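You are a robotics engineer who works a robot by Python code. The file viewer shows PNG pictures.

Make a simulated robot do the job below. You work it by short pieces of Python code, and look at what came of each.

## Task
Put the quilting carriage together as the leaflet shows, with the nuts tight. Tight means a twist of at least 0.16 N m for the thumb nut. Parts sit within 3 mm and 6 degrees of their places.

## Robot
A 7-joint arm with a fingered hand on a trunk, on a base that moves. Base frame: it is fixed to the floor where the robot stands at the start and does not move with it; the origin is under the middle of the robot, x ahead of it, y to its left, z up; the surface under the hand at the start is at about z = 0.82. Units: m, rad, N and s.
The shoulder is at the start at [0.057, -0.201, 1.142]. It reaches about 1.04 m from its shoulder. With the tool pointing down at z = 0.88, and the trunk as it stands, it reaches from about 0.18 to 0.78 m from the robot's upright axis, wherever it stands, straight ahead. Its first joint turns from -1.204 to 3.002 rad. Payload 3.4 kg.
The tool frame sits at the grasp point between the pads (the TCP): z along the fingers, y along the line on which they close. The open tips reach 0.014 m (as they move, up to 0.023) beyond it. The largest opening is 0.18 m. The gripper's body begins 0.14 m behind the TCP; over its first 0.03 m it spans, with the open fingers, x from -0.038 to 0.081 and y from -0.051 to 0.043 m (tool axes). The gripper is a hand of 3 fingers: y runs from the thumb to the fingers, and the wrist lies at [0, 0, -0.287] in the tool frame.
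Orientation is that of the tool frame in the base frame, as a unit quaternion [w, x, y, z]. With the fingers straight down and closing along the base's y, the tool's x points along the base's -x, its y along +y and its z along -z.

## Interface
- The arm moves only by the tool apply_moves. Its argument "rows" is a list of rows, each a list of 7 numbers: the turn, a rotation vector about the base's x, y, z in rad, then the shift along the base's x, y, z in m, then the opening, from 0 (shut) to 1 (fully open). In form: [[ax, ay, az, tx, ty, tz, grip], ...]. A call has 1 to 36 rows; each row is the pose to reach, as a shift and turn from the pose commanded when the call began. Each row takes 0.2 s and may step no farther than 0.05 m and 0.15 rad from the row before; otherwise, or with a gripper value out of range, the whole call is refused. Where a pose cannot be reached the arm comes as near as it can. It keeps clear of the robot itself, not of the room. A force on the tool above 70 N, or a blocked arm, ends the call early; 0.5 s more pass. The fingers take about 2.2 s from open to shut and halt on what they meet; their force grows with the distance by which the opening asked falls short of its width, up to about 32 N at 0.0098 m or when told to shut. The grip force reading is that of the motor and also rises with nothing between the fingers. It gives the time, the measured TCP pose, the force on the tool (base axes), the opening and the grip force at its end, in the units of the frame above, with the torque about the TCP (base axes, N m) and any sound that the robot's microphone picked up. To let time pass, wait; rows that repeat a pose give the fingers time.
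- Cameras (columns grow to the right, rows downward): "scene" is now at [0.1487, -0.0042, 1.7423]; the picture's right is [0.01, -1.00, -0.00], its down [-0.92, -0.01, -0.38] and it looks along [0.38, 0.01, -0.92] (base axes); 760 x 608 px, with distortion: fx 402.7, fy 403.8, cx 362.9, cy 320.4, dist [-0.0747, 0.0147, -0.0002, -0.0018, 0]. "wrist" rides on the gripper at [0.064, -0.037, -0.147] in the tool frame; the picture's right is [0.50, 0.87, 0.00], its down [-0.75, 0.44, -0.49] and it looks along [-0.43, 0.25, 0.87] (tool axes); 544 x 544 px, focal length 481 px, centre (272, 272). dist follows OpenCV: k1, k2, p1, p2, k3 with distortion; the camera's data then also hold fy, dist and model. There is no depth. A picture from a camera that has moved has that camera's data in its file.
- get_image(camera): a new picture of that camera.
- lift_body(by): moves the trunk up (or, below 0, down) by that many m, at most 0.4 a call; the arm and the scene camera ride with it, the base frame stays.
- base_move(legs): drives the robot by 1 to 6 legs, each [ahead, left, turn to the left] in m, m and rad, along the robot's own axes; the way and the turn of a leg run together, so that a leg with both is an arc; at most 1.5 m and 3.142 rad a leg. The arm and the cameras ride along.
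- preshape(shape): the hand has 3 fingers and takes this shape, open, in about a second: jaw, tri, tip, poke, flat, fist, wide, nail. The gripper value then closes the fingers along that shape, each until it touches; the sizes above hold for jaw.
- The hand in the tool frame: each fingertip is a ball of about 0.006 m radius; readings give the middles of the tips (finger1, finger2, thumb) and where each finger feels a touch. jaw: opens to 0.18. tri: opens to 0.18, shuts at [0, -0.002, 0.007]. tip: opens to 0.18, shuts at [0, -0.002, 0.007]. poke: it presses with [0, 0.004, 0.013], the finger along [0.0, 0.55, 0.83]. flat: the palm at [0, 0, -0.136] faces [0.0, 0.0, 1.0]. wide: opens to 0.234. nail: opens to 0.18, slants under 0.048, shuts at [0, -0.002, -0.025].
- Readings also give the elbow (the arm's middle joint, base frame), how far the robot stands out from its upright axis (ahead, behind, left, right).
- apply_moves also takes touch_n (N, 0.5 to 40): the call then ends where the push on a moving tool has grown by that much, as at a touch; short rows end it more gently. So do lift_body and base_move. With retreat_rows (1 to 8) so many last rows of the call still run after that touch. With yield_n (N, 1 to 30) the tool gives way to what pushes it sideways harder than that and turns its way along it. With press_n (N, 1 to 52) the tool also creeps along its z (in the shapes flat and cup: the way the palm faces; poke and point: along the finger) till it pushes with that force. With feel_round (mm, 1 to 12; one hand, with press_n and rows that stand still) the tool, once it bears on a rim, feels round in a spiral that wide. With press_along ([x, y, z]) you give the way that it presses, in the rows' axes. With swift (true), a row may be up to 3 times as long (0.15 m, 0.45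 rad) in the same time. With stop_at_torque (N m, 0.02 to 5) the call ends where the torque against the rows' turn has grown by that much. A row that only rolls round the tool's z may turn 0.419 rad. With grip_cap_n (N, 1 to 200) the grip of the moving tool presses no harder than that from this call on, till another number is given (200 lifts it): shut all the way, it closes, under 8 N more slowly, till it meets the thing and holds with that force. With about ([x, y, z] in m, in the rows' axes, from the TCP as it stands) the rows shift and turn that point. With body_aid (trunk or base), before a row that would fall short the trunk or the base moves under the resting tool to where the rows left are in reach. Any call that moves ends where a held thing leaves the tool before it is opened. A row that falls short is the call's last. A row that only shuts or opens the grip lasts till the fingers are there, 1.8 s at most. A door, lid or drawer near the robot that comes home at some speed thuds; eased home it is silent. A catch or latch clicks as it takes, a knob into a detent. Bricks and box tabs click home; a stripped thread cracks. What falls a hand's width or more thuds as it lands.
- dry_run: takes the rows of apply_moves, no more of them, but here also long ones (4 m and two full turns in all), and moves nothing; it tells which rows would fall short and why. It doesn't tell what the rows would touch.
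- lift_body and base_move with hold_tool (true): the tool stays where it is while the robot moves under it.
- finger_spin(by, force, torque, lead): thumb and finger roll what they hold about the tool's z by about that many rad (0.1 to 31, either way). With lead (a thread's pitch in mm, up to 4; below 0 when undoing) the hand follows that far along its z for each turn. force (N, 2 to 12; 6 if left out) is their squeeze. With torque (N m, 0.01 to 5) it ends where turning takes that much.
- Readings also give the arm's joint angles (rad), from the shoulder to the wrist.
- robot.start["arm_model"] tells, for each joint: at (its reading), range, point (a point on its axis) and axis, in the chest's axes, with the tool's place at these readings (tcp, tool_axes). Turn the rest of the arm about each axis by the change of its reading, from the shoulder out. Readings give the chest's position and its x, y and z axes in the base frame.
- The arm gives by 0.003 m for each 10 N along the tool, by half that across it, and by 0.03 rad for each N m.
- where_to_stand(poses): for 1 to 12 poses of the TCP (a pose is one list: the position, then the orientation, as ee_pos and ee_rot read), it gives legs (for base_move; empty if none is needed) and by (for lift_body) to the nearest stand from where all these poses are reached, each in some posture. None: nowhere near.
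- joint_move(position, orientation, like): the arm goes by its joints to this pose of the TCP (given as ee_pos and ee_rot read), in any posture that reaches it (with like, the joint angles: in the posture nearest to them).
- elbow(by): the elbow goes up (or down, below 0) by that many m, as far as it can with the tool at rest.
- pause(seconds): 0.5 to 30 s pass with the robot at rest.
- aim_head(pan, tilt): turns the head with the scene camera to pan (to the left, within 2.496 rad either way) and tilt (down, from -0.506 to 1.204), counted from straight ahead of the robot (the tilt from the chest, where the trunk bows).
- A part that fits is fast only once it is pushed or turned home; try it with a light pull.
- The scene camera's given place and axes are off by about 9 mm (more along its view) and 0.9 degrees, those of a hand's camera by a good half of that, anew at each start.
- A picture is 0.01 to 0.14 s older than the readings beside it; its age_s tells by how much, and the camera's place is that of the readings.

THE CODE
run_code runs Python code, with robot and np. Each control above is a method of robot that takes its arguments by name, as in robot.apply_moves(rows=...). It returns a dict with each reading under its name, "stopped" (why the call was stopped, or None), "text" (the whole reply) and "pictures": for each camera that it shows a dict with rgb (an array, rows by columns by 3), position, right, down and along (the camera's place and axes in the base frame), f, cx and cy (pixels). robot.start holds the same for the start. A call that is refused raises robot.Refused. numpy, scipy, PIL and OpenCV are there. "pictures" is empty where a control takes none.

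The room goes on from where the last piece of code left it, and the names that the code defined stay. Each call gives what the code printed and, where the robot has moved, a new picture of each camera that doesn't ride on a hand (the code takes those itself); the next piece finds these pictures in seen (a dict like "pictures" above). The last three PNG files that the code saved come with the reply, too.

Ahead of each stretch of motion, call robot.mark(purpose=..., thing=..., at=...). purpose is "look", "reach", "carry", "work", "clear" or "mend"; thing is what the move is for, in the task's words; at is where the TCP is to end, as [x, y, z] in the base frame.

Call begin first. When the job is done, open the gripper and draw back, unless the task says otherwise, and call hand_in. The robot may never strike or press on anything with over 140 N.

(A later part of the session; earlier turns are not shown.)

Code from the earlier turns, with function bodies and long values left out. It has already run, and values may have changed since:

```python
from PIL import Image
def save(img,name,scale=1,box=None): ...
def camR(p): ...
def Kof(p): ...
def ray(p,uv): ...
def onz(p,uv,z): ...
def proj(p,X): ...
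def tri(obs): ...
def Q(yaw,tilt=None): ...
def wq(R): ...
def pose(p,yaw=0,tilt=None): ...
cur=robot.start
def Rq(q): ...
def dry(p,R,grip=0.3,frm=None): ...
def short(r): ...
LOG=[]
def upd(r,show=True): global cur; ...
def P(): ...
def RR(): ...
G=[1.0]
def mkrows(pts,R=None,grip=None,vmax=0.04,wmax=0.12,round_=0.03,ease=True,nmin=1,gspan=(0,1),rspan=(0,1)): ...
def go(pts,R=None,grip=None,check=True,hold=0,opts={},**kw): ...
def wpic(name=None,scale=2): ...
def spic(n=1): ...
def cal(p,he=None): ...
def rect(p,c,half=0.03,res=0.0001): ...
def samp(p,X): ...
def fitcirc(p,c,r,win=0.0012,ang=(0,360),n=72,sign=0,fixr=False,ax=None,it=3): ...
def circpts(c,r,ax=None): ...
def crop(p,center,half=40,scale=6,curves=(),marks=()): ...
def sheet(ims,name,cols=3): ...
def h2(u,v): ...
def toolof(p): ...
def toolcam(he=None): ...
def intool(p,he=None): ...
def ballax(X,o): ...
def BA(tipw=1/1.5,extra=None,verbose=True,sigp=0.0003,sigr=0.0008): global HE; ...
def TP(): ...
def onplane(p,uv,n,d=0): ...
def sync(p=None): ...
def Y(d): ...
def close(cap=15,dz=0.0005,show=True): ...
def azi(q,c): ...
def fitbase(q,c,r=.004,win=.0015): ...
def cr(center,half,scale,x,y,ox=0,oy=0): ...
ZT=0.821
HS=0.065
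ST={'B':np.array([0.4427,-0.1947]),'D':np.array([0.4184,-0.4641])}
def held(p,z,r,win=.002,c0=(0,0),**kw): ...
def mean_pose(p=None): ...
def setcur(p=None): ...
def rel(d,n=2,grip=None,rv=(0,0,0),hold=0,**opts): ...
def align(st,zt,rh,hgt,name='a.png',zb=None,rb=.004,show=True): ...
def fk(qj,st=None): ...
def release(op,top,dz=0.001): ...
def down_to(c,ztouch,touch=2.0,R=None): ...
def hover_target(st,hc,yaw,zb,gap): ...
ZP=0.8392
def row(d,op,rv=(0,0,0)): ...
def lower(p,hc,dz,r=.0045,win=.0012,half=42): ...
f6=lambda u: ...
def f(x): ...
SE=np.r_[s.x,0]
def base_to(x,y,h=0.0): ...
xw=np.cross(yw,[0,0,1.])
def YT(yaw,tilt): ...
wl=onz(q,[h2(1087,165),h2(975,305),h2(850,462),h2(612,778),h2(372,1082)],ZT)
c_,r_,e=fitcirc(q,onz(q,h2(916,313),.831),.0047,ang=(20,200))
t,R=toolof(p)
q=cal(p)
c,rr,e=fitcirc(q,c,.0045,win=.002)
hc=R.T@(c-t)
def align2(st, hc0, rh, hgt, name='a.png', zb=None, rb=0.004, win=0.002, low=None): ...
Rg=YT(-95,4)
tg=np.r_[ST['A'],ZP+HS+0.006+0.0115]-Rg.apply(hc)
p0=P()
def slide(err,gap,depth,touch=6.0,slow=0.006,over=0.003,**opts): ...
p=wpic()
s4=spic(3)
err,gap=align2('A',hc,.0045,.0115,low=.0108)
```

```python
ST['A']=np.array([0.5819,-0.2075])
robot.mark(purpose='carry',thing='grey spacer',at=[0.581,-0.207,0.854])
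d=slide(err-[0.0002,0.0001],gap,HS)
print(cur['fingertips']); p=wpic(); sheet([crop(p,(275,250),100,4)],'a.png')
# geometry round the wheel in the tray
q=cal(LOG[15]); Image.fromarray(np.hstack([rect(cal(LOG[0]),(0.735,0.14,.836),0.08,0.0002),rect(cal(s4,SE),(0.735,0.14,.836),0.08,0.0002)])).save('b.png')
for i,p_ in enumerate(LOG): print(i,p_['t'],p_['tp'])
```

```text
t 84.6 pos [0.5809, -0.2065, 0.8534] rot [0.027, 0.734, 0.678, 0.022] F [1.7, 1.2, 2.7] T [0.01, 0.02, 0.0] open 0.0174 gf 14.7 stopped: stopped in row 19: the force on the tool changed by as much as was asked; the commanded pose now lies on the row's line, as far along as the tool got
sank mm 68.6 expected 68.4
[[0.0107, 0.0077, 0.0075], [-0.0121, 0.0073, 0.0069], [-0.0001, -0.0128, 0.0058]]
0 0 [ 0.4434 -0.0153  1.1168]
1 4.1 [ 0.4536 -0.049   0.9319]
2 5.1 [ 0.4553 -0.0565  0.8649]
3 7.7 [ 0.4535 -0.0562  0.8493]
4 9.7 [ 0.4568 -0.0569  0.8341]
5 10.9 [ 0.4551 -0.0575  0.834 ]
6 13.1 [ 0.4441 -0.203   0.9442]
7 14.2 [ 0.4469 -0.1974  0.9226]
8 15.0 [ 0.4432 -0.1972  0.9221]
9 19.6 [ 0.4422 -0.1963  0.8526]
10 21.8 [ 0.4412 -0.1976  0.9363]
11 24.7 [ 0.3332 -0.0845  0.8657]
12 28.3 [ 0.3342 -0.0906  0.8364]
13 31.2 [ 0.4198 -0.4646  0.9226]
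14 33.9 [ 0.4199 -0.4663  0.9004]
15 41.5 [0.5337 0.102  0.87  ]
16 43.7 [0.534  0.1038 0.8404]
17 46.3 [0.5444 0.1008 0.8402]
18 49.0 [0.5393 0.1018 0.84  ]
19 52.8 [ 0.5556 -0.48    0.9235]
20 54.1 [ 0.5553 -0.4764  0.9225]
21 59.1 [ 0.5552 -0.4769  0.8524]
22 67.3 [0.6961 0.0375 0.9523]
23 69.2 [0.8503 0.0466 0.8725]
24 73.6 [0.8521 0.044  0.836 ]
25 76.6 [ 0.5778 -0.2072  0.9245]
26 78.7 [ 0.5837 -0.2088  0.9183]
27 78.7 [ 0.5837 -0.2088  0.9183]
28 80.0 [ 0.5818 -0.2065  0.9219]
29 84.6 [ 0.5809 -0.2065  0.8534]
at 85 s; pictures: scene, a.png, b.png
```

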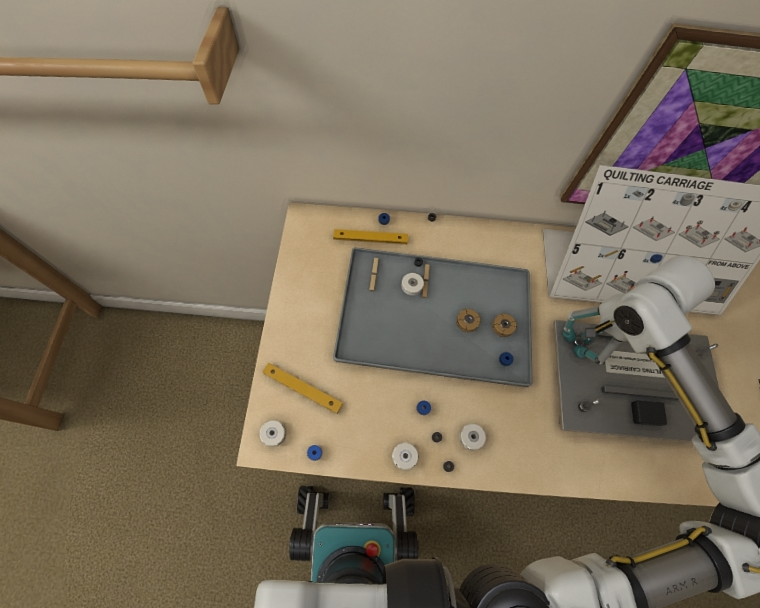

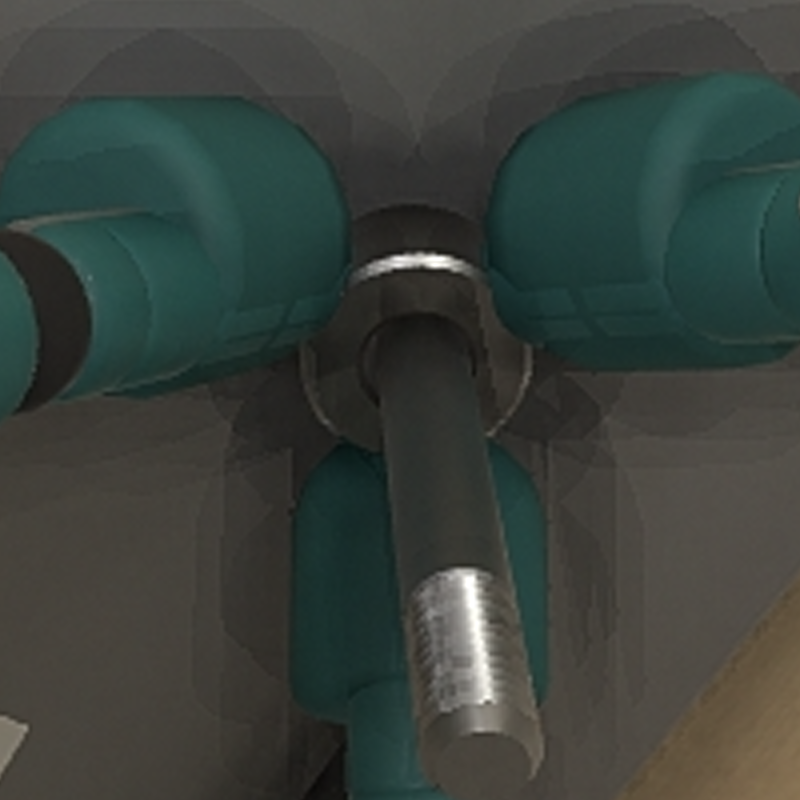

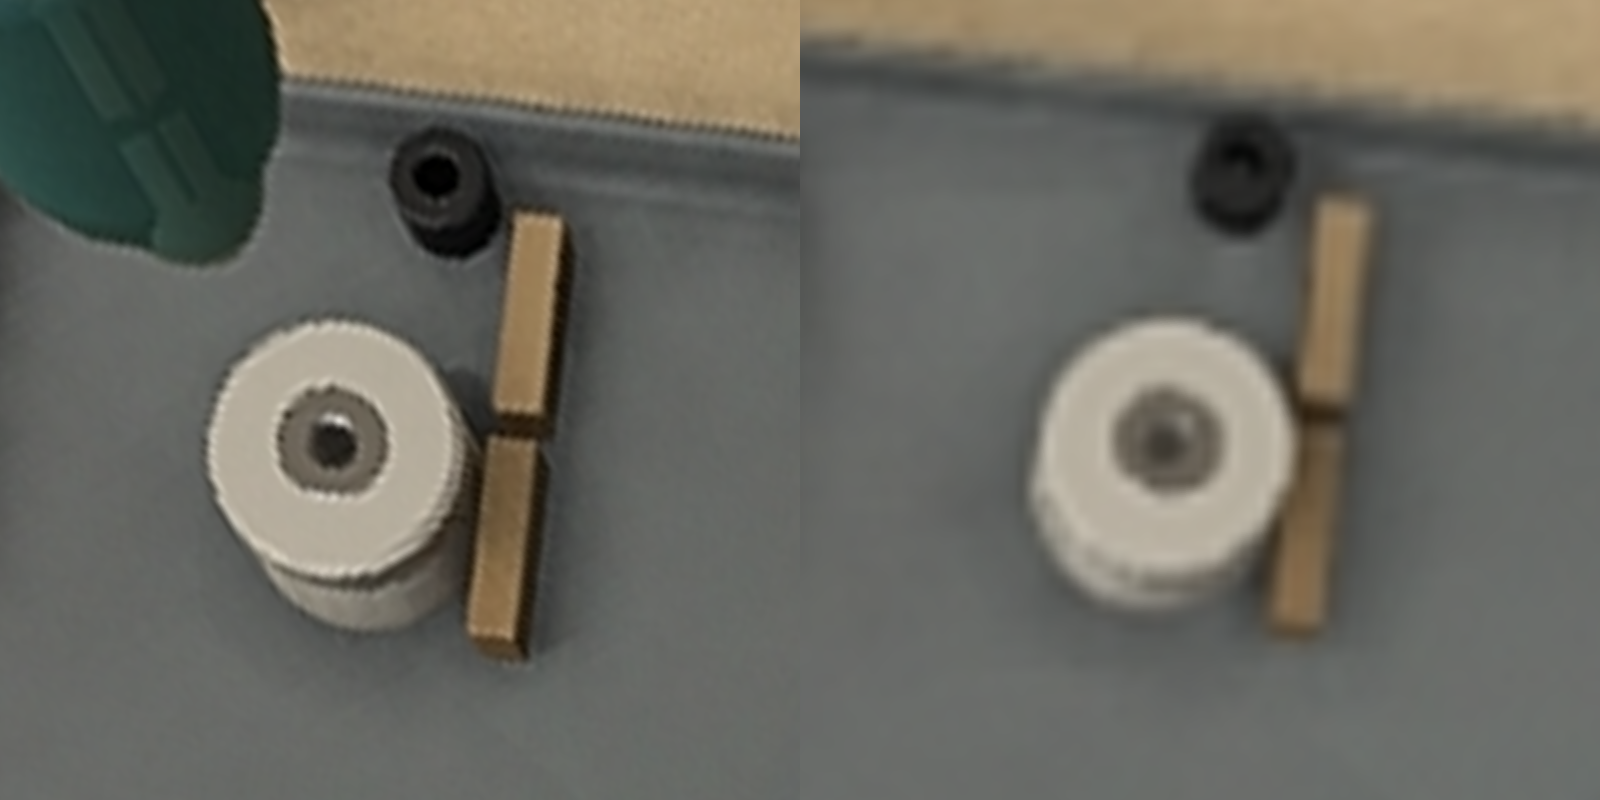

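```python
q=cal(LOG[15]); cw=np.array([0.7195,0.1487,0.8442]); c_,r_,e=fitcirc(q,cw,.011); print(c_,r_)
a=azi(q,c_); c2,r2,e=fitcirc(q,c_,.025,ang=(a+100,a+260)); print(c2,r2,e)
q17=cal(LOG[16]); cb,r_,e=fitcirc(q17,(0.632,0.028,0.844),.011)
def arcs(q,c,dz,r=.025):
    a=np.radians(azi(q,c)+np.linspace(-80,80,40)); return np.array(c)+np.c_[r*np.cos(a),r*np.sin(a),np.full(40,-dz)]
sheet([crop(q,proj(q,c_-[0,0,.01]),55,8,[circpts(c_,.025),arcs(q,c_,.018)]),crop(q17,proj(q17,cb-[0,0,.01]),70,6,[circpts(cb,.025),arcs(q17,cb,.018)])],'a.png',2)
print('peg top corners',tri([(cal(LOG[22]),h2(947,149)),(cal(LOG[0]),onz_uv)]) if False else '')
for z in (.832,.836,.84): print(z,onz(cal(LOG[22]),[h2(947,149),h2(924,182)],z),onz(cal(LOG[15]),[h2(671,917),h2(704,917)],z),onz(cal(LOG[0]),[h2(536,712),h2(548,718),h2(452,798),h2(463,805)],z))
```

```text
[0.7196 0.1487 0.8442] 0.010971743955944979
[0.7192 0.1487 0.8442] 0.023868714534415532 0.21888114148313678
peg top corners 
0.832 [[0.7711 0.1144 0.832 ]
 [0.7705 0.1052 0.832 ]] [[0.6898 0.1174 0.832 ]
 [0.6909 0.1266 0.832 ]] [[0.6917 0.12   0.832 ]
 [0.6921 0.1281 0.832 ]
 [0.7747 0.1088 0.832 ]
 [0.7765 0.1172 0.832 ]]
0.836 [[0.7695 0.1142 0.836 ]
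 [0.7689 0.1052 0.836 ]] [[0.685  0.1172 0.836 ]
 [0.686  0.1262 0.836 ]] [[0.6889 0.1184 0.836 ]
 [0.6892 0.1264 0.836 ]
 [0.7711 0.1073 0.836 ]
 [0.7728 0.1157 0.836 ]]
0.84 [[0.7679 0.114  0.84  ]
 [0.7673 0.1051 0.84  ]] [[0.6801 0.1171 0.84  ]
 [0.6811 0.1259 0.84  ]] [[0.686  0.1168 0.84  ]
 [0.6863 0.1248 0.84  ]
 [0.7675 0.1058 0.84  ]
 [0.7692 0.1141 0.84  ]]
at 85 s; pictures: a.png
```

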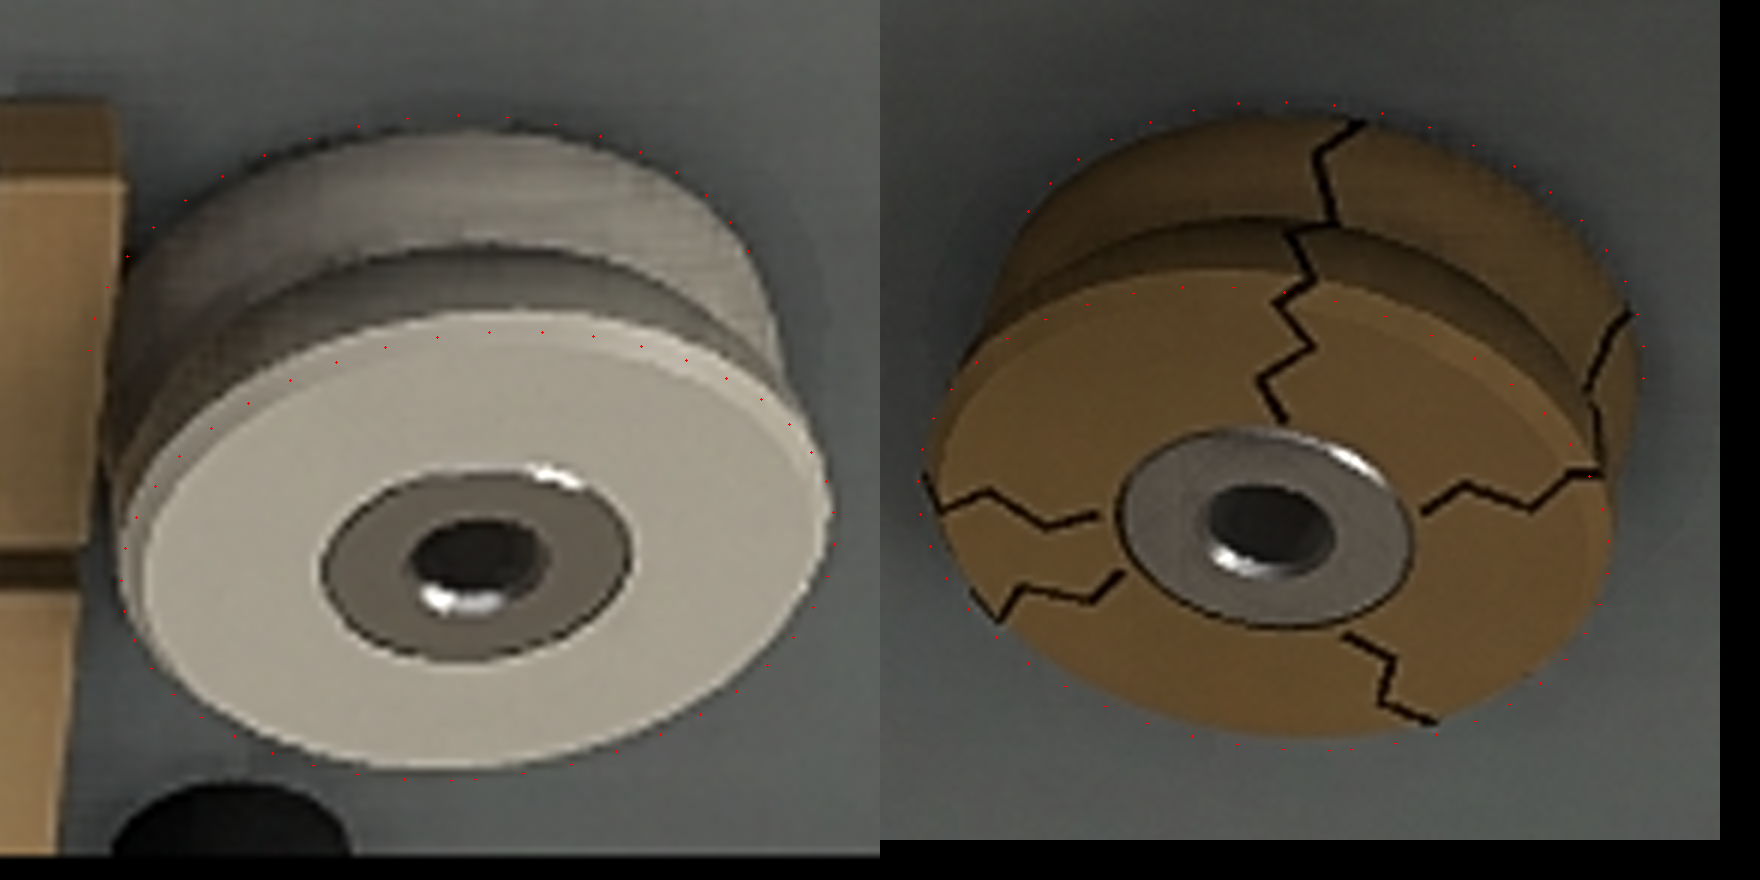

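```python
def go(pts,R=None,grip=None,check=True,tail=(),opts={},**kw):
    # tail: slow last steps straight down (m), ending at the last point
    pts=[np.array(x,float) for x in pts]; up=sum(tail); pts[-1]=pts[-1]+[0,0,up]
    rows=mkrows(pts,R,grip,**kw)
    for dz in tail:
        r_=list(rows[-1]); r_[5]-=dz; rows.append(r_)
    assert len(rows)<=36,len(rows)
    if check:
        d=robot.dry_run(rows=rows)
        if 'every row is in reach' not in d['text']: raise Exception(d['text'])
    r=robot.apply_moves(rows=rows,**opts); G[0]=rows[-1][6]
    upd(r); print('   off target mm',(P()-pts[-1]+[0,0,up])*1e3); return r
TAIL=(0.006,0.004,0.002)
robot.mark(purpose='clear',thing='grey spacer',at=[0.581,-0.207,0.94])
release(0.034,None)
robot.mark(purpose='reach',thing='white wheel',at=[0.72,0.149,0.8435])
p0=P()
r=go([(p0[0],p0[1],0.965),(0.70,0.12,0.94),(0.719,0.151,0.875)],Y(-67),grip=0.061/0.18,round_=0.035,vmax=0.048,rspan=(0.2,0.95),gspan=(0.15,0.7),tail=TAIL)
p=wpic('c.png'); q=cal(p); c,rr,e=fitcirc(q,(0.7195,0.1487,0.8442),.011,win=.002); print(c,rr,e)
sheet([crop(q,proj(q,c),90,5,[circpts(c,rr)])],'b.png')
```

```text
t 85.7 pos [0.5807, -0.2072, 0.8537] rot [0.027, 0.734, 0.678, 0.022] F [0.1, -0.1, 0.6] T [0.0, -0.01, 0.01] open 0.0333 gf 0.0 stopped: None
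touch [None, None, [0.0013, -0.0232, 0.0139]]
t 89.6 pos [0.7204, 0.1503, 0.8751] rot [-0.003, 0.553, 0.833, -0.001] F [0.3, 0.3, 0.2] T [0.02, 0.02, 0.05] open 0.0609 gf 0.0 stopped: None
   off target mm [ 1.4 -0.7  0.1]
[0.7178 0.1471 0.8442] 0.010900886658142473 0.07659475518711698
at 90 s; pictures: scene, c.png, b.png
```

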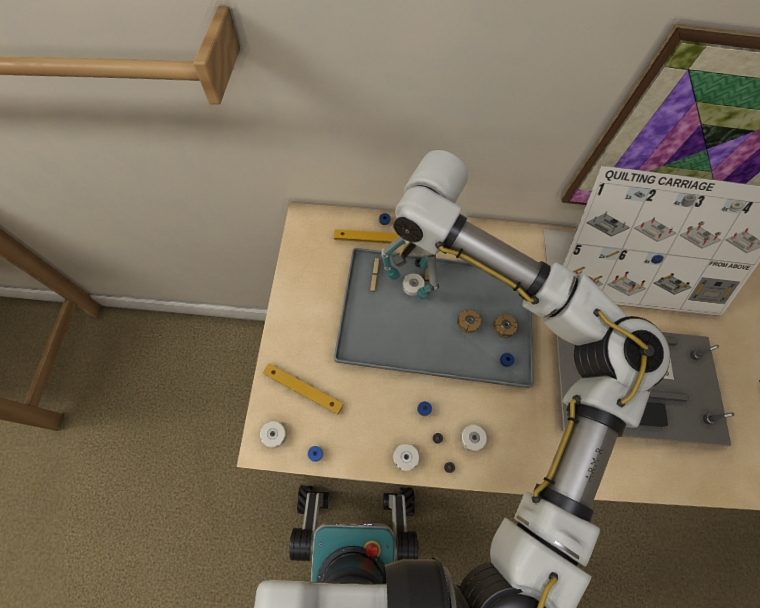

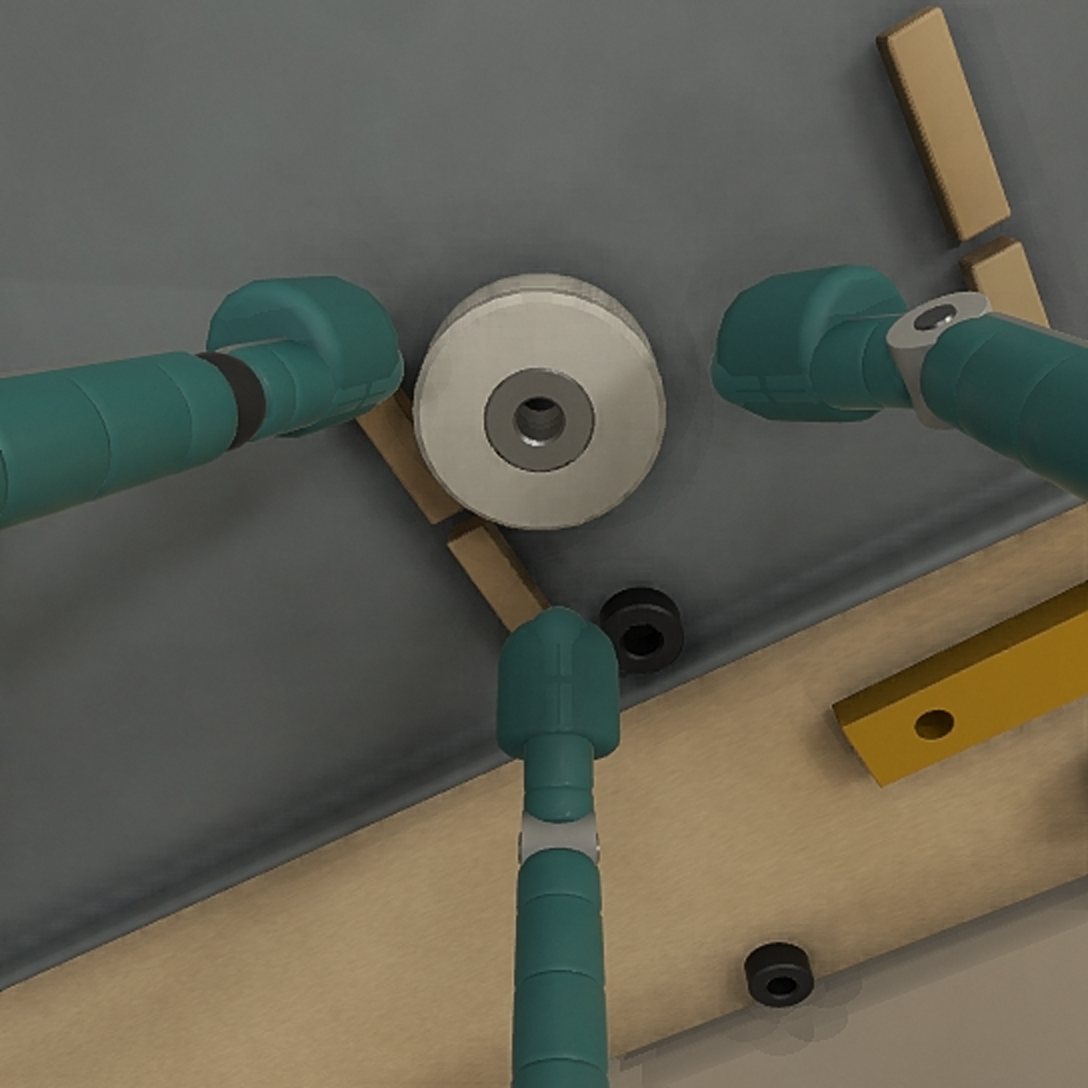

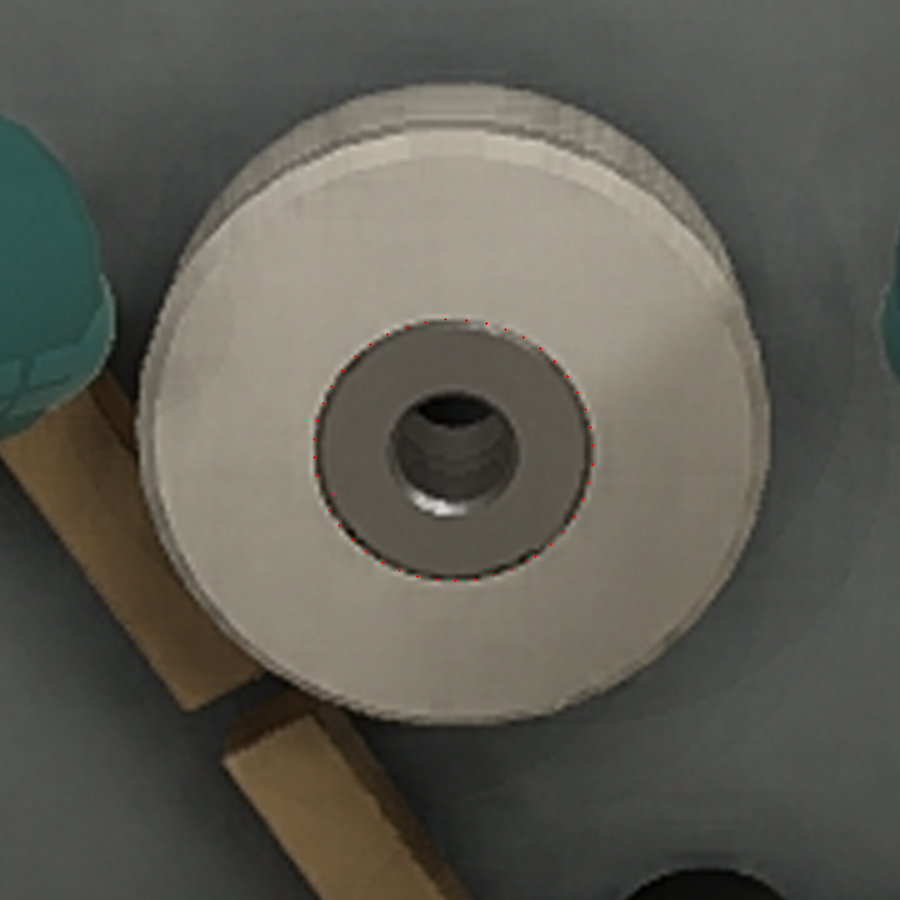

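```python
PID_T=p['id']
def down_z(c,z,touch=2.5):
    t,_=toolof(LOG[-1]); d=np.array(c[:2])-t[:2]; tot=mean_pose()[2]-z
    n=int(np.ceil((tot-0.004)/0.005)); zs=list(np.linspace(0,tot-0.004,n+1)[1:])+[tot-0.0015,tot]
    rows=[[float(x) for x in np.r_[0,0,0,d*min(1,(k+1)/2),-zz,G[0]]] for k,zz in enumerate(zs)]
    r=upd(robot.apply_moves(rows=rows,touch_n=touch)); 
    if r.get('touch'): print('touch',r['touch'])
    return r
down_z(c+[0,0.0015,0],0.8425)
r=close(15,dz=0)
p=wpic('c.png'); t,R=toolof(p); q=cal(p); c,rr,e=fitcirc(q,c,.011,win=.002); hc=R.T@(c-t); print(c,hc,rr,e,mean_pose())
```

```text
t 91.9 pos [0.7181, 0.1501, 0.8434] rot [-0.003, 0.553, 0.833, -0.001] F [-0.4, 0.1, 0.0] T [0.0, -0.02, 0.03] open 0.0609 gf 0.0 stopped: None
t 93.2 pos [0.7181, 0.15, 0.8432] rot [-0.003, 0.553, 0.833, -0.001] F [0.3, -0.6, 0.6] T [0.04, -0.02, -0.02] open 0.0473 gf 15.3 stopped: None
touch [[0.0208, 0.0126, 0.0065], [-0.0203, 0.0125, 0.007], [-0.0003, -0.026, 0.0061]]
tips [[0.0234, 0.0137, 0.0069], [-0.0229, 0.0136, 0.0073], [0.0, -0.0299, 0.0069]]
[0.717  0.1491 0.8442] [-0.0005 -0.0006 -0.0025] 0.011925868462694599 0.5956839486565452 [0.7177 0.1499 0.8425]
at 93 s; pictures: scene, c.png
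```

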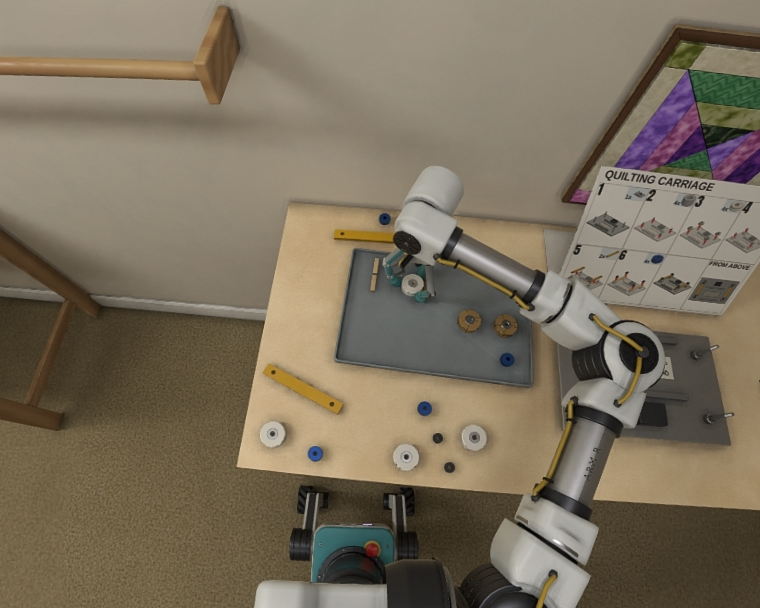

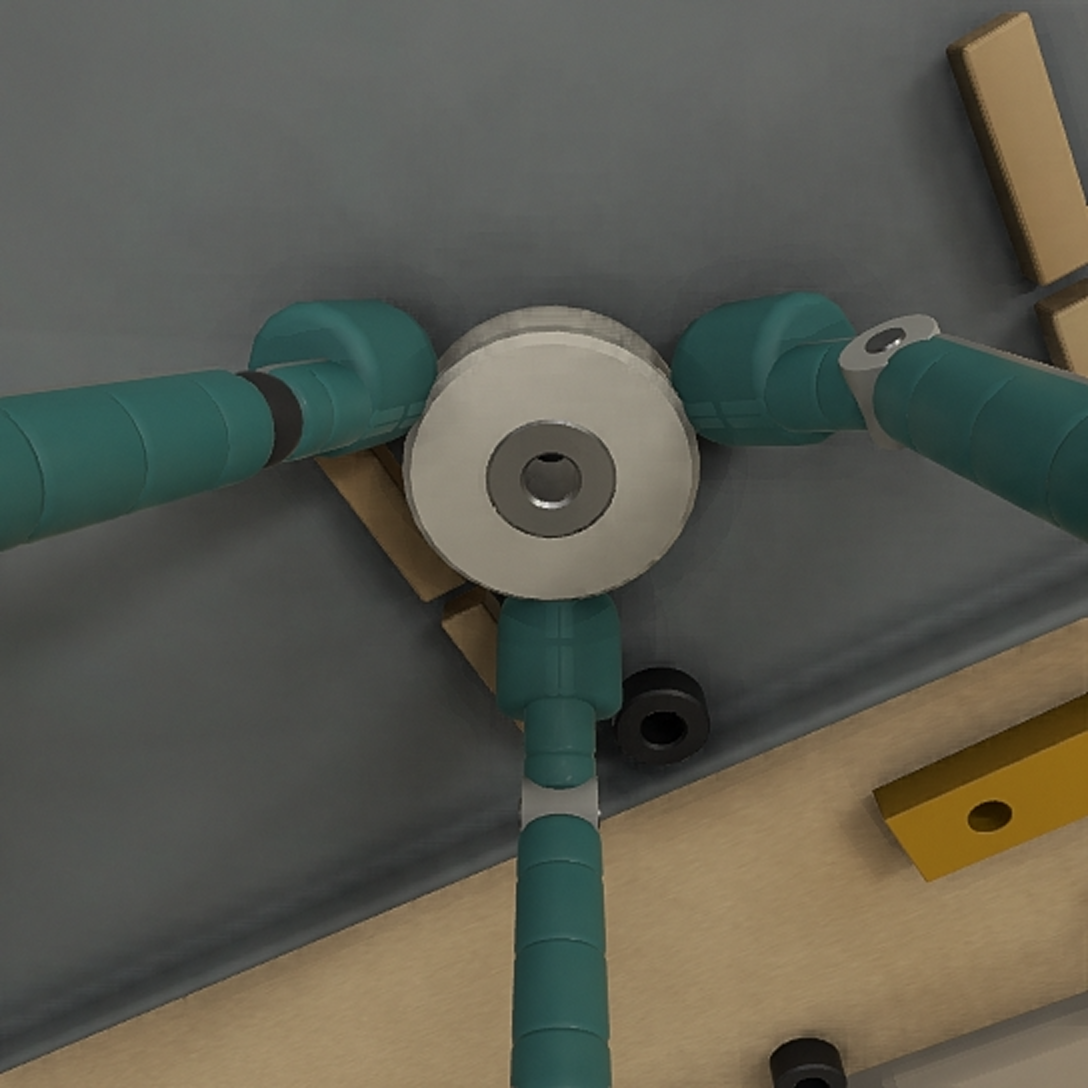

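```python
PID_T2=p['id']
def hub(p,c):
    q=cal(p); c,rr,e=fitcirc(q,c,.0112,win=.004,sign=1,it=4); return c,rr,e
c,rr,e=hub(p,np.r_[t[:2],0.8442]); hc=R.T@(c-t); hc[2]=mean_pose()[2]-0.8442; print(c,hc,rr,e)
def align_w(st,hc0,name='a.png'):
    p=wpic(); q=cal(p); t,R=toolof(p)
    h,rr,e1=hub(p,t+R@hc0); part=h-[0,0,.018]
    c0=np.r_[ST[st],ZP+0.0005]; a=azi(q,c0)
    c,r_,e=fitcirc(q,c0,.010,win=.002,ang=(a-45,a+45),n=30,fixr=True)
    print('tcp',t,'hole',R.T@(h-t)*1e3,round(rr*1e3,2),round(e1,2),'spacer',c,round(e,2),'gap mm',round((part[2]-ZP-HS)*1e3,1),'err vis',(c-part)[:2]*1e3,'err map',(ST[st]-part[:2]-(mean_pose()-t)[:2])*1e3)
    sheet([crop(q,proj(q,part+[0,0,-.02]),70,7,[circpts(c,r_),circpts(h,rr)])],name)
    return (c-part)[:2],part[2]-ZP-HS
setcur()
robot.mark(purpose='carry',thing='white wheel',at=[0.582,-0.207,0.868])
def carry(st,hc,Rg,hgt,via,gap=0.005,zc=0.955,**kw):
    tg=np.r_[ST[st],ZP+HS+gap+hgt]-Rg.apply(hc); p0=P()
    pts=[p0+[0,0,0.06]]+list(via)+[np.r_[tg[:2],max(zc,tg[2]+0.03)],tg]
    return go(pts,Rg,round_=0.04,vmax=0.047,tail=(0.005,0.003,0.002),rspan=(0.1,0.9),**kw)
r=carry('A',hc,Y(-67),.018,[(0.66,0.02,0.96)])
err,gap=align_w('A',hc); save(LOG[-1]['rgb'],'c.png',2)
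```

```text
[0.7152 0.1501 0.8442] [ 0.0011 -0.0019 -0.0017] 0.010831326838412078 0.14407218829115745
t 96.7 pos [0.5838, -0.2084, 0.9259] rot [0.0, 0.553, 0.833, -0.001] F [-0.2, 0.5, 0.1] T [-0.01, 0.0, 0.01] open 0.0476 gf 14.9 stopped: None
   off target mm [-0.2373 -0.6268  0.4272]
tcp [ 0.5838 -0.2085  0.9251] hole [ 0.7958 -1.6961 -1.7271] 10.91 0.13 spacer [ 0.5809 -0.2082  0.8397] 0.11 gap mm 4.7 err vis [-0.9623  0.215 ] err map [-0.0098  0.8568]
at 97 s; pictures: scene, a.png, c.png
```

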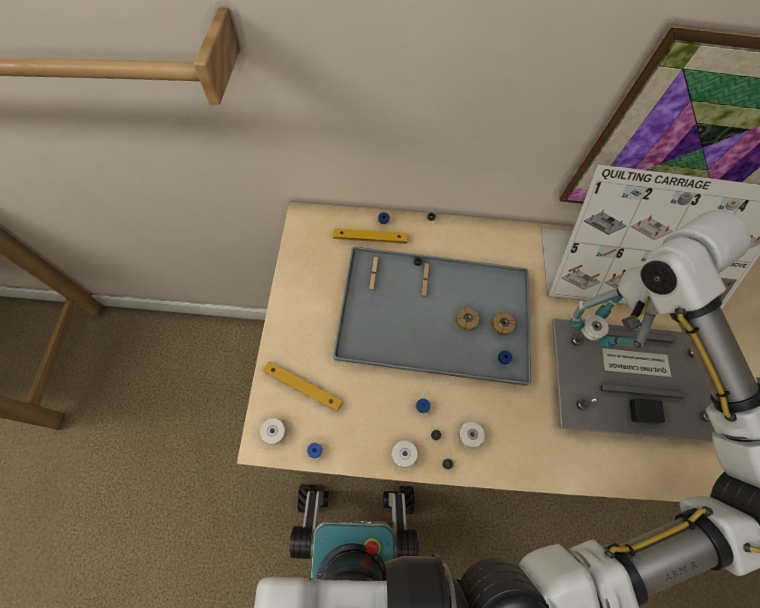

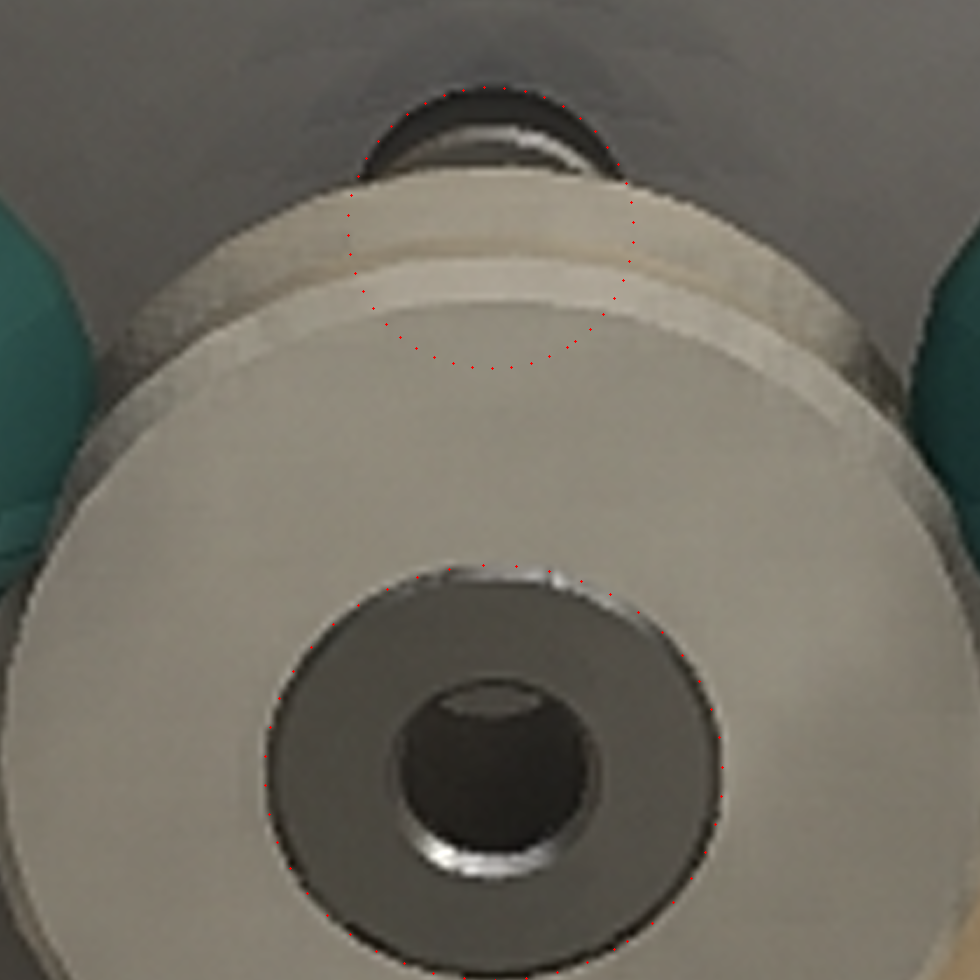

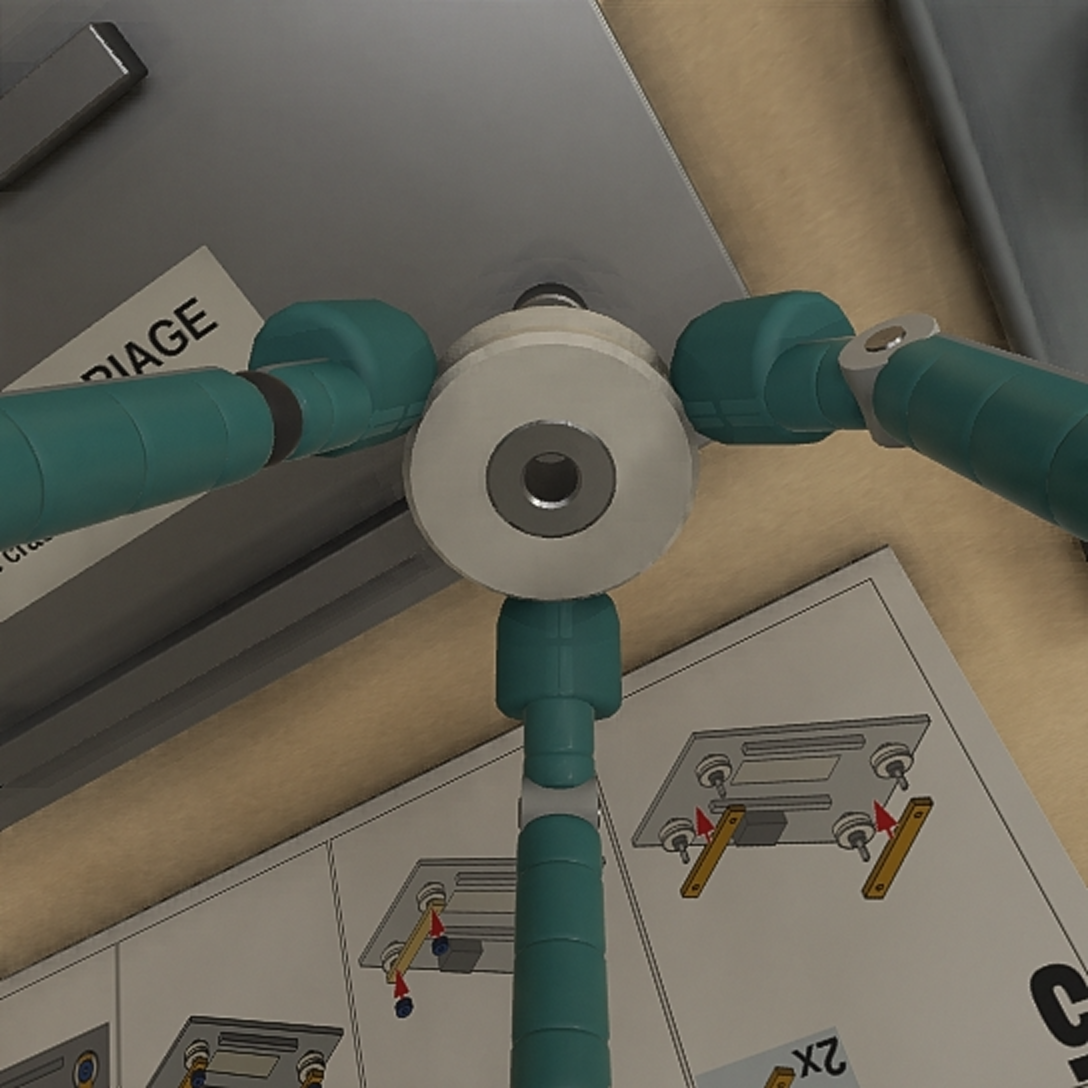

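```python
d=slide(np.array([-0.0006,0.0004]),gap,HS-0.012)
p=wpic(); sheet([crop(p,(275,250),110,4)],'a.png')
sc=cal(seen['scene'],SE)
for k,uv,z in [('wh3',(272.5,430.5),.839),('nu3',(314.5,450),.837),('wh2',(404.5,453),.839),('wh1',(471.5,434),.839)]: print(k,onz(sc,uv,z))
```

```text
t 99.2 pos [0.583, -0.2086, 0.9055] rot [0.0, 0.553, 0.833, 0.0] F [0.6, 0.4, 2.5] T [0.01, 0.04, -0.01] open 0.0478 gf 14.4 stopped: stopped in row 10: the force on the tool changed by as much as was asked; the commanded pose now lies on the row's line, as far along as the tool got
sank mm 20.0 expected 57.7
wh3 [0.3836 0.4343 0.839 ]
nu3 [0.3483 0.3484 0.837 ]
wh2 [0.3456 0.1712 0.839 ]
wh1 [0.3836 0.0352 0.839 ]
at 99 s; pictures: scene, a.png
```

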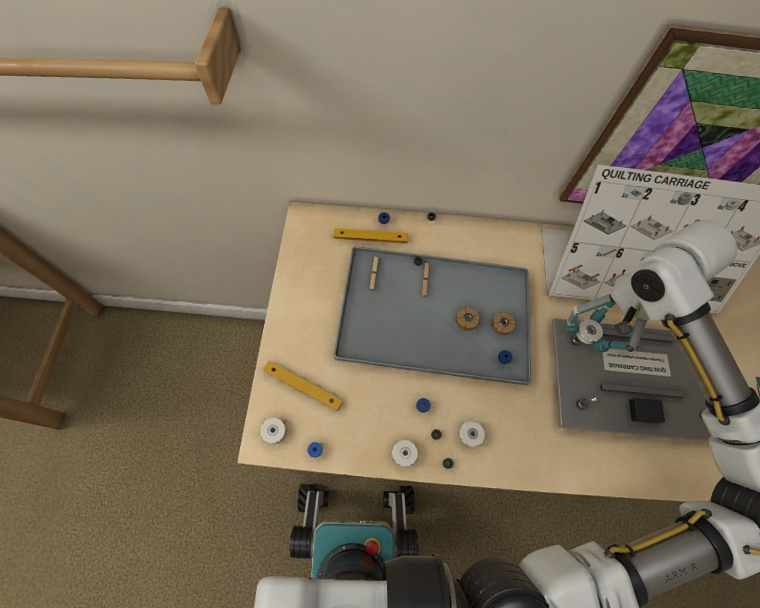

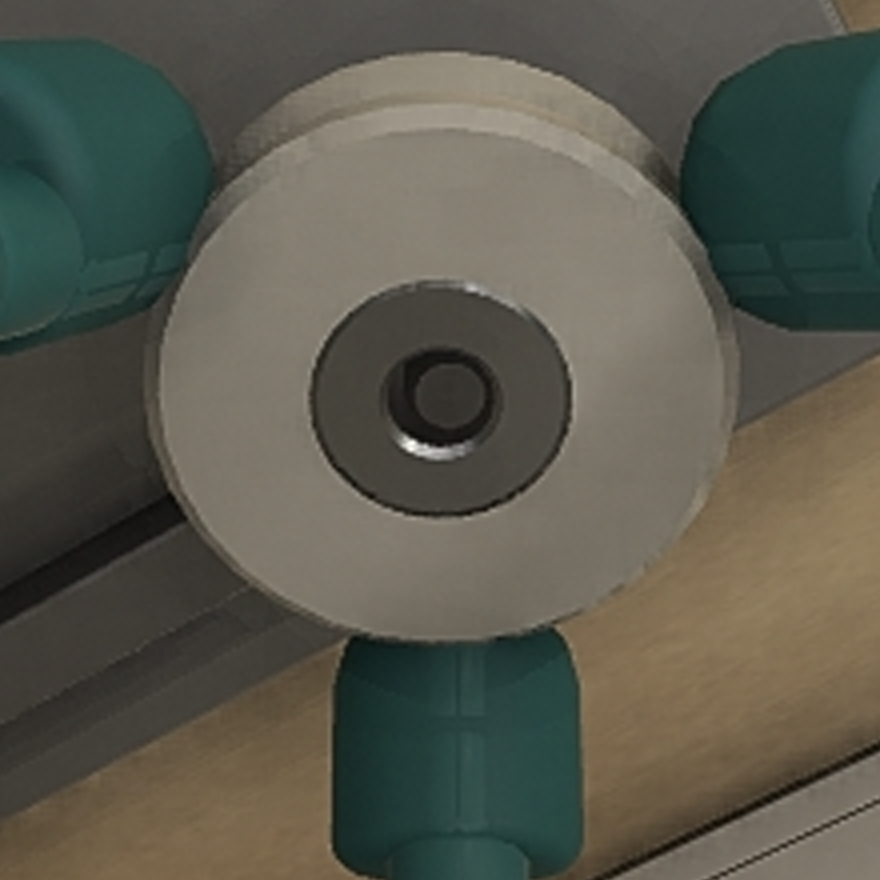

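```python
zend=ZP+0.012+0.0163
d=slide(np.array([0.0009,0.0002]),0,mean_pose()[2]-zend,slow=0.004)
p=wpic(); sheet([crop(p,(275,250),110,4)],'a.png')
```

```text
t 100.4 pos [0.5829, -0.2081, 0.9029] rot [0.0, 0.553, 0.833, -0.001] F [-0.3, 0.8, -0.5] T [-0.02, -0.01, 0.04] open 0.0478 gf 14.6 stopped: stopped in row 3: the force on the tool changed by as much as was asked; the commanded pose now lies on the row's line, as far along as the tool got
sank mm 1.9 expected 37.3
at 100 s; pictures: scene, a.png
```

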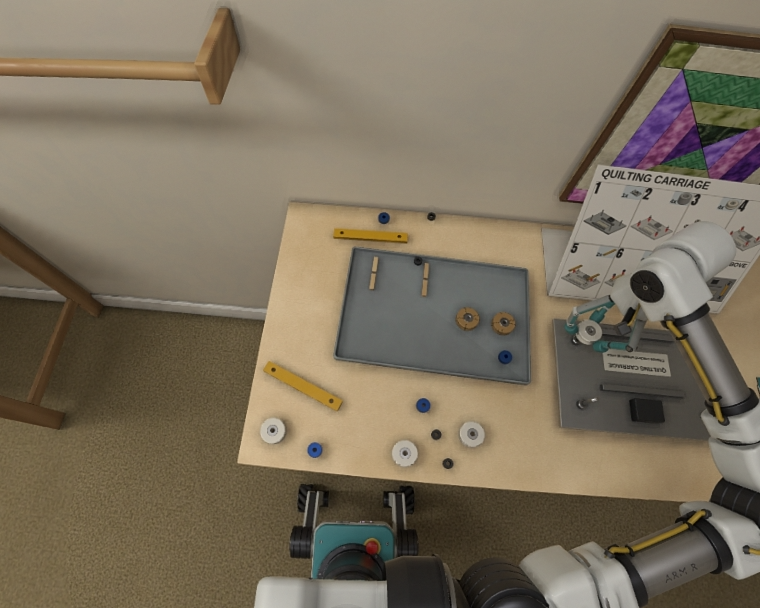

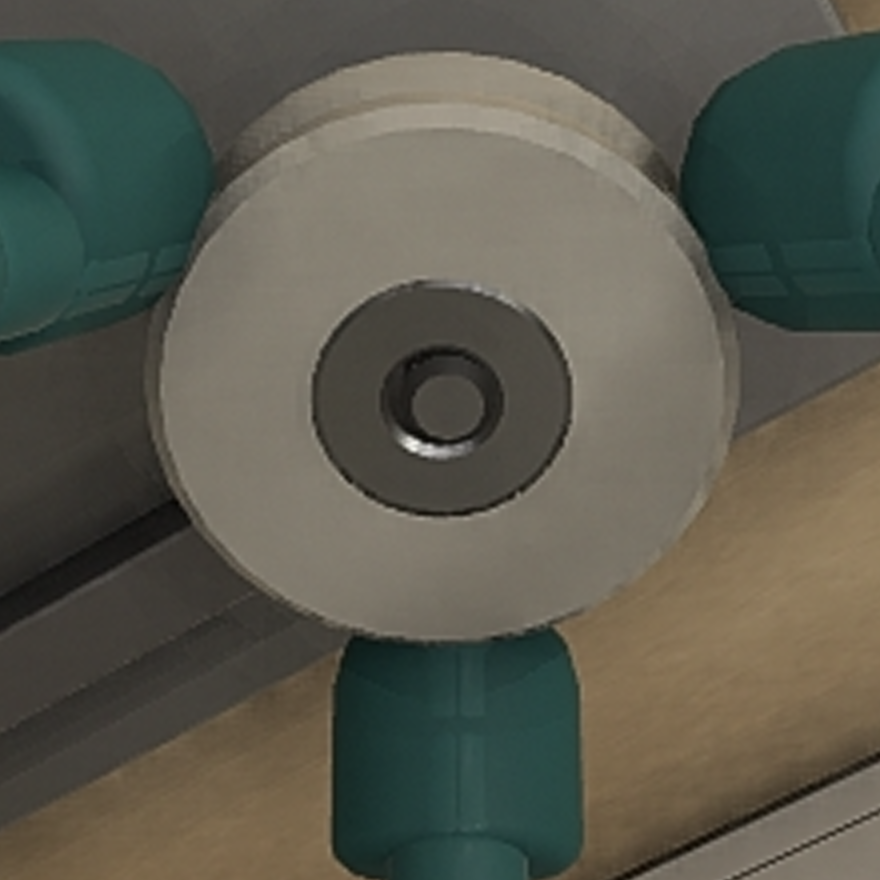

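```python
d=slide(np.array([0.0006,0.0]),0,mean_pose()[2]-zend,slow=0.0,touch=12,over=0.001)
p=wpic(); sheet([crop(p,(275,250),110,4)],'a.png')
```

```text
t 102.9 pos [0.5834, -0.2074, 0.8681] rot [0.003, 0.553, 0.833, 0.001] F [-0.5, 0.9, -0.2] T [-0.03, 0.02, 0.02] open 0.0476 gf 14.8 stopped: None
sank mm 34.7 expected 35.3
at 103 s; pictures: scene, a.png
```

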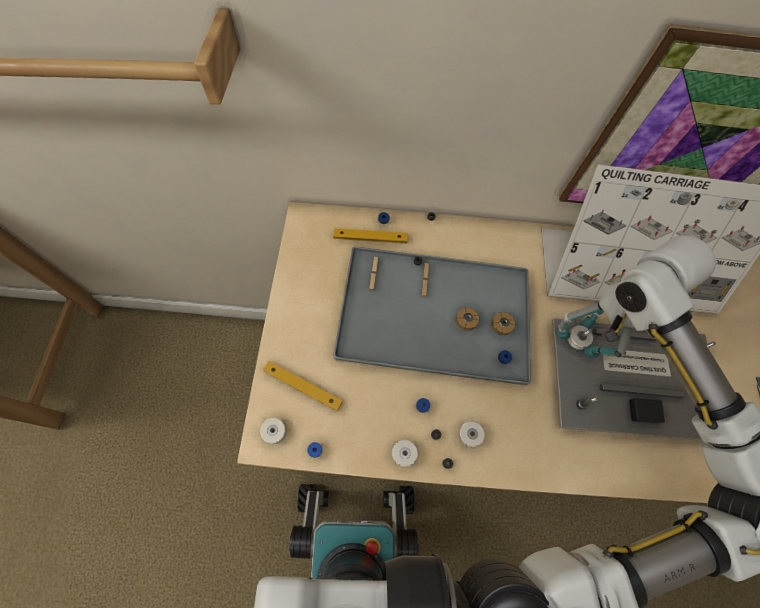

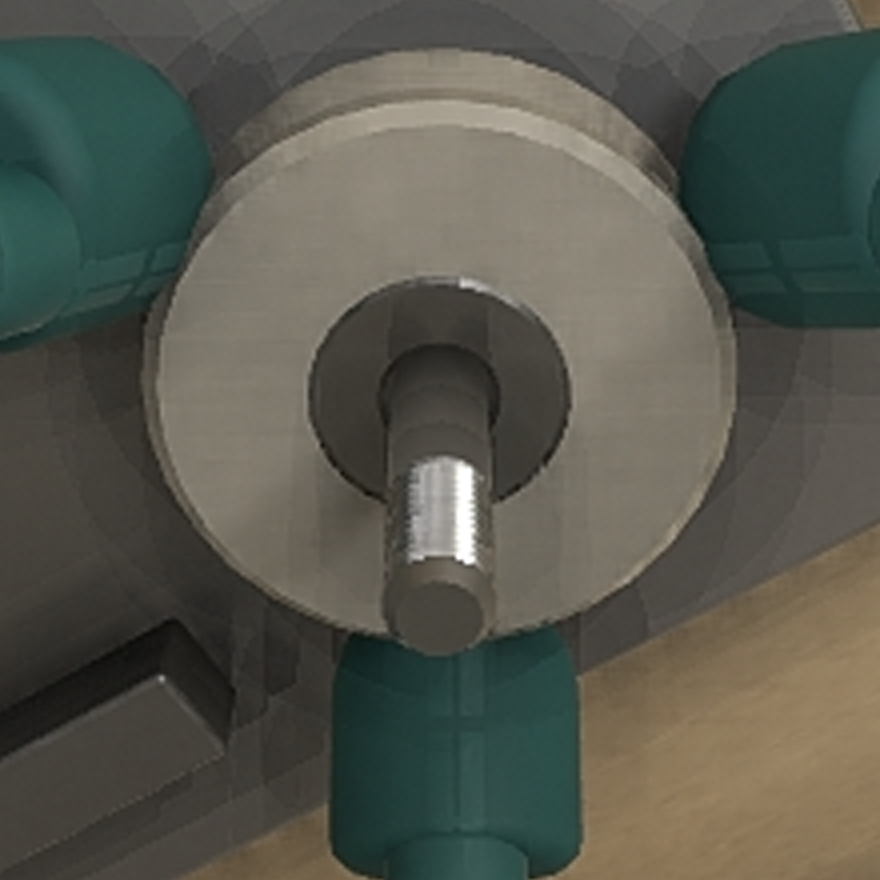

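```python
def seat(mx=0.005,touch=3):
    n=int(round(mx/0.001)); return upd(robot.apply_moves(rows=[[0,0,0,0,0,-0.001*k,G[0]] for k in range(1,n+1)],touch_n=touch))
r=seat(); assert r['stopped']
print('wheel bottom',P()[2]-0.0163)
robot.mark(purpose='clear',thing='white wheel',at=[0.583,-0.207,0.94])
release(0.063,None,dz=0.0005)
robot.mark(purpose='reach',thing='white wheel',at=[0.3835,0.4345,0.838])
p0=P()
r=go([(p0[0],p0[1],0.965),(0.53,0.15,0.96),(0.39,0.42,0.93),(0.3835,0.4345,0.868)],Y(-67),round_=0.035,vmax=0.048,tail=TAIL)
print(r['joint angles'])
p=wpic('c.png'); c,rr,e=hub(p,(0.3835,0.4345,0.8395)); print(c,rr,e); q=cal(p)
sheet([crop(q,proj(q,c),90,5,[circpts(c,rr)])],'b.png')
```

```text
t 104.3 pos [0.5838, -0.2071, 0.8678] rot [0.004, 0.553, 0.833, 0.001] F [-1.0, 1.1, 0.5] T [0.0, 0.03, -0.02] open 0.0475 gf 14.2 stopped: stopped in row 4: the force on the tool changed by as much as was asked; the commanded pose now lies on the row's line, as far along as the tool got
wheel bottom 0.8515
t 105.8 pos [0.5842, -0.2093, 0.8674] rot [0.004, 0.553, 0.833, 0.002] F [0.1, -0.4, -0.3] T [-0.02, 0.01, 0.02] open 0.0624 gf 0.0 stopped: None
t 111.4 pos [0.3842, 0.4346, 0.8688] rot [-0.004, 0.55, 0.835, 0.0] F [1.1, -0.1, 0.4] T [0.02, 0.02, -0.03] open 0.0626 gf 0.0 stopped: None
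   off target mm [0.7 0.1 0.8]
[2.217, 0.047, -1.504, 2.189, 1.943, -1.41, 1.709]
[0.3843 0.4318 0.8395] 0.0108908562461829 0.05878517667887892
at 111 s; pictures: scene, c.png, b.png
```

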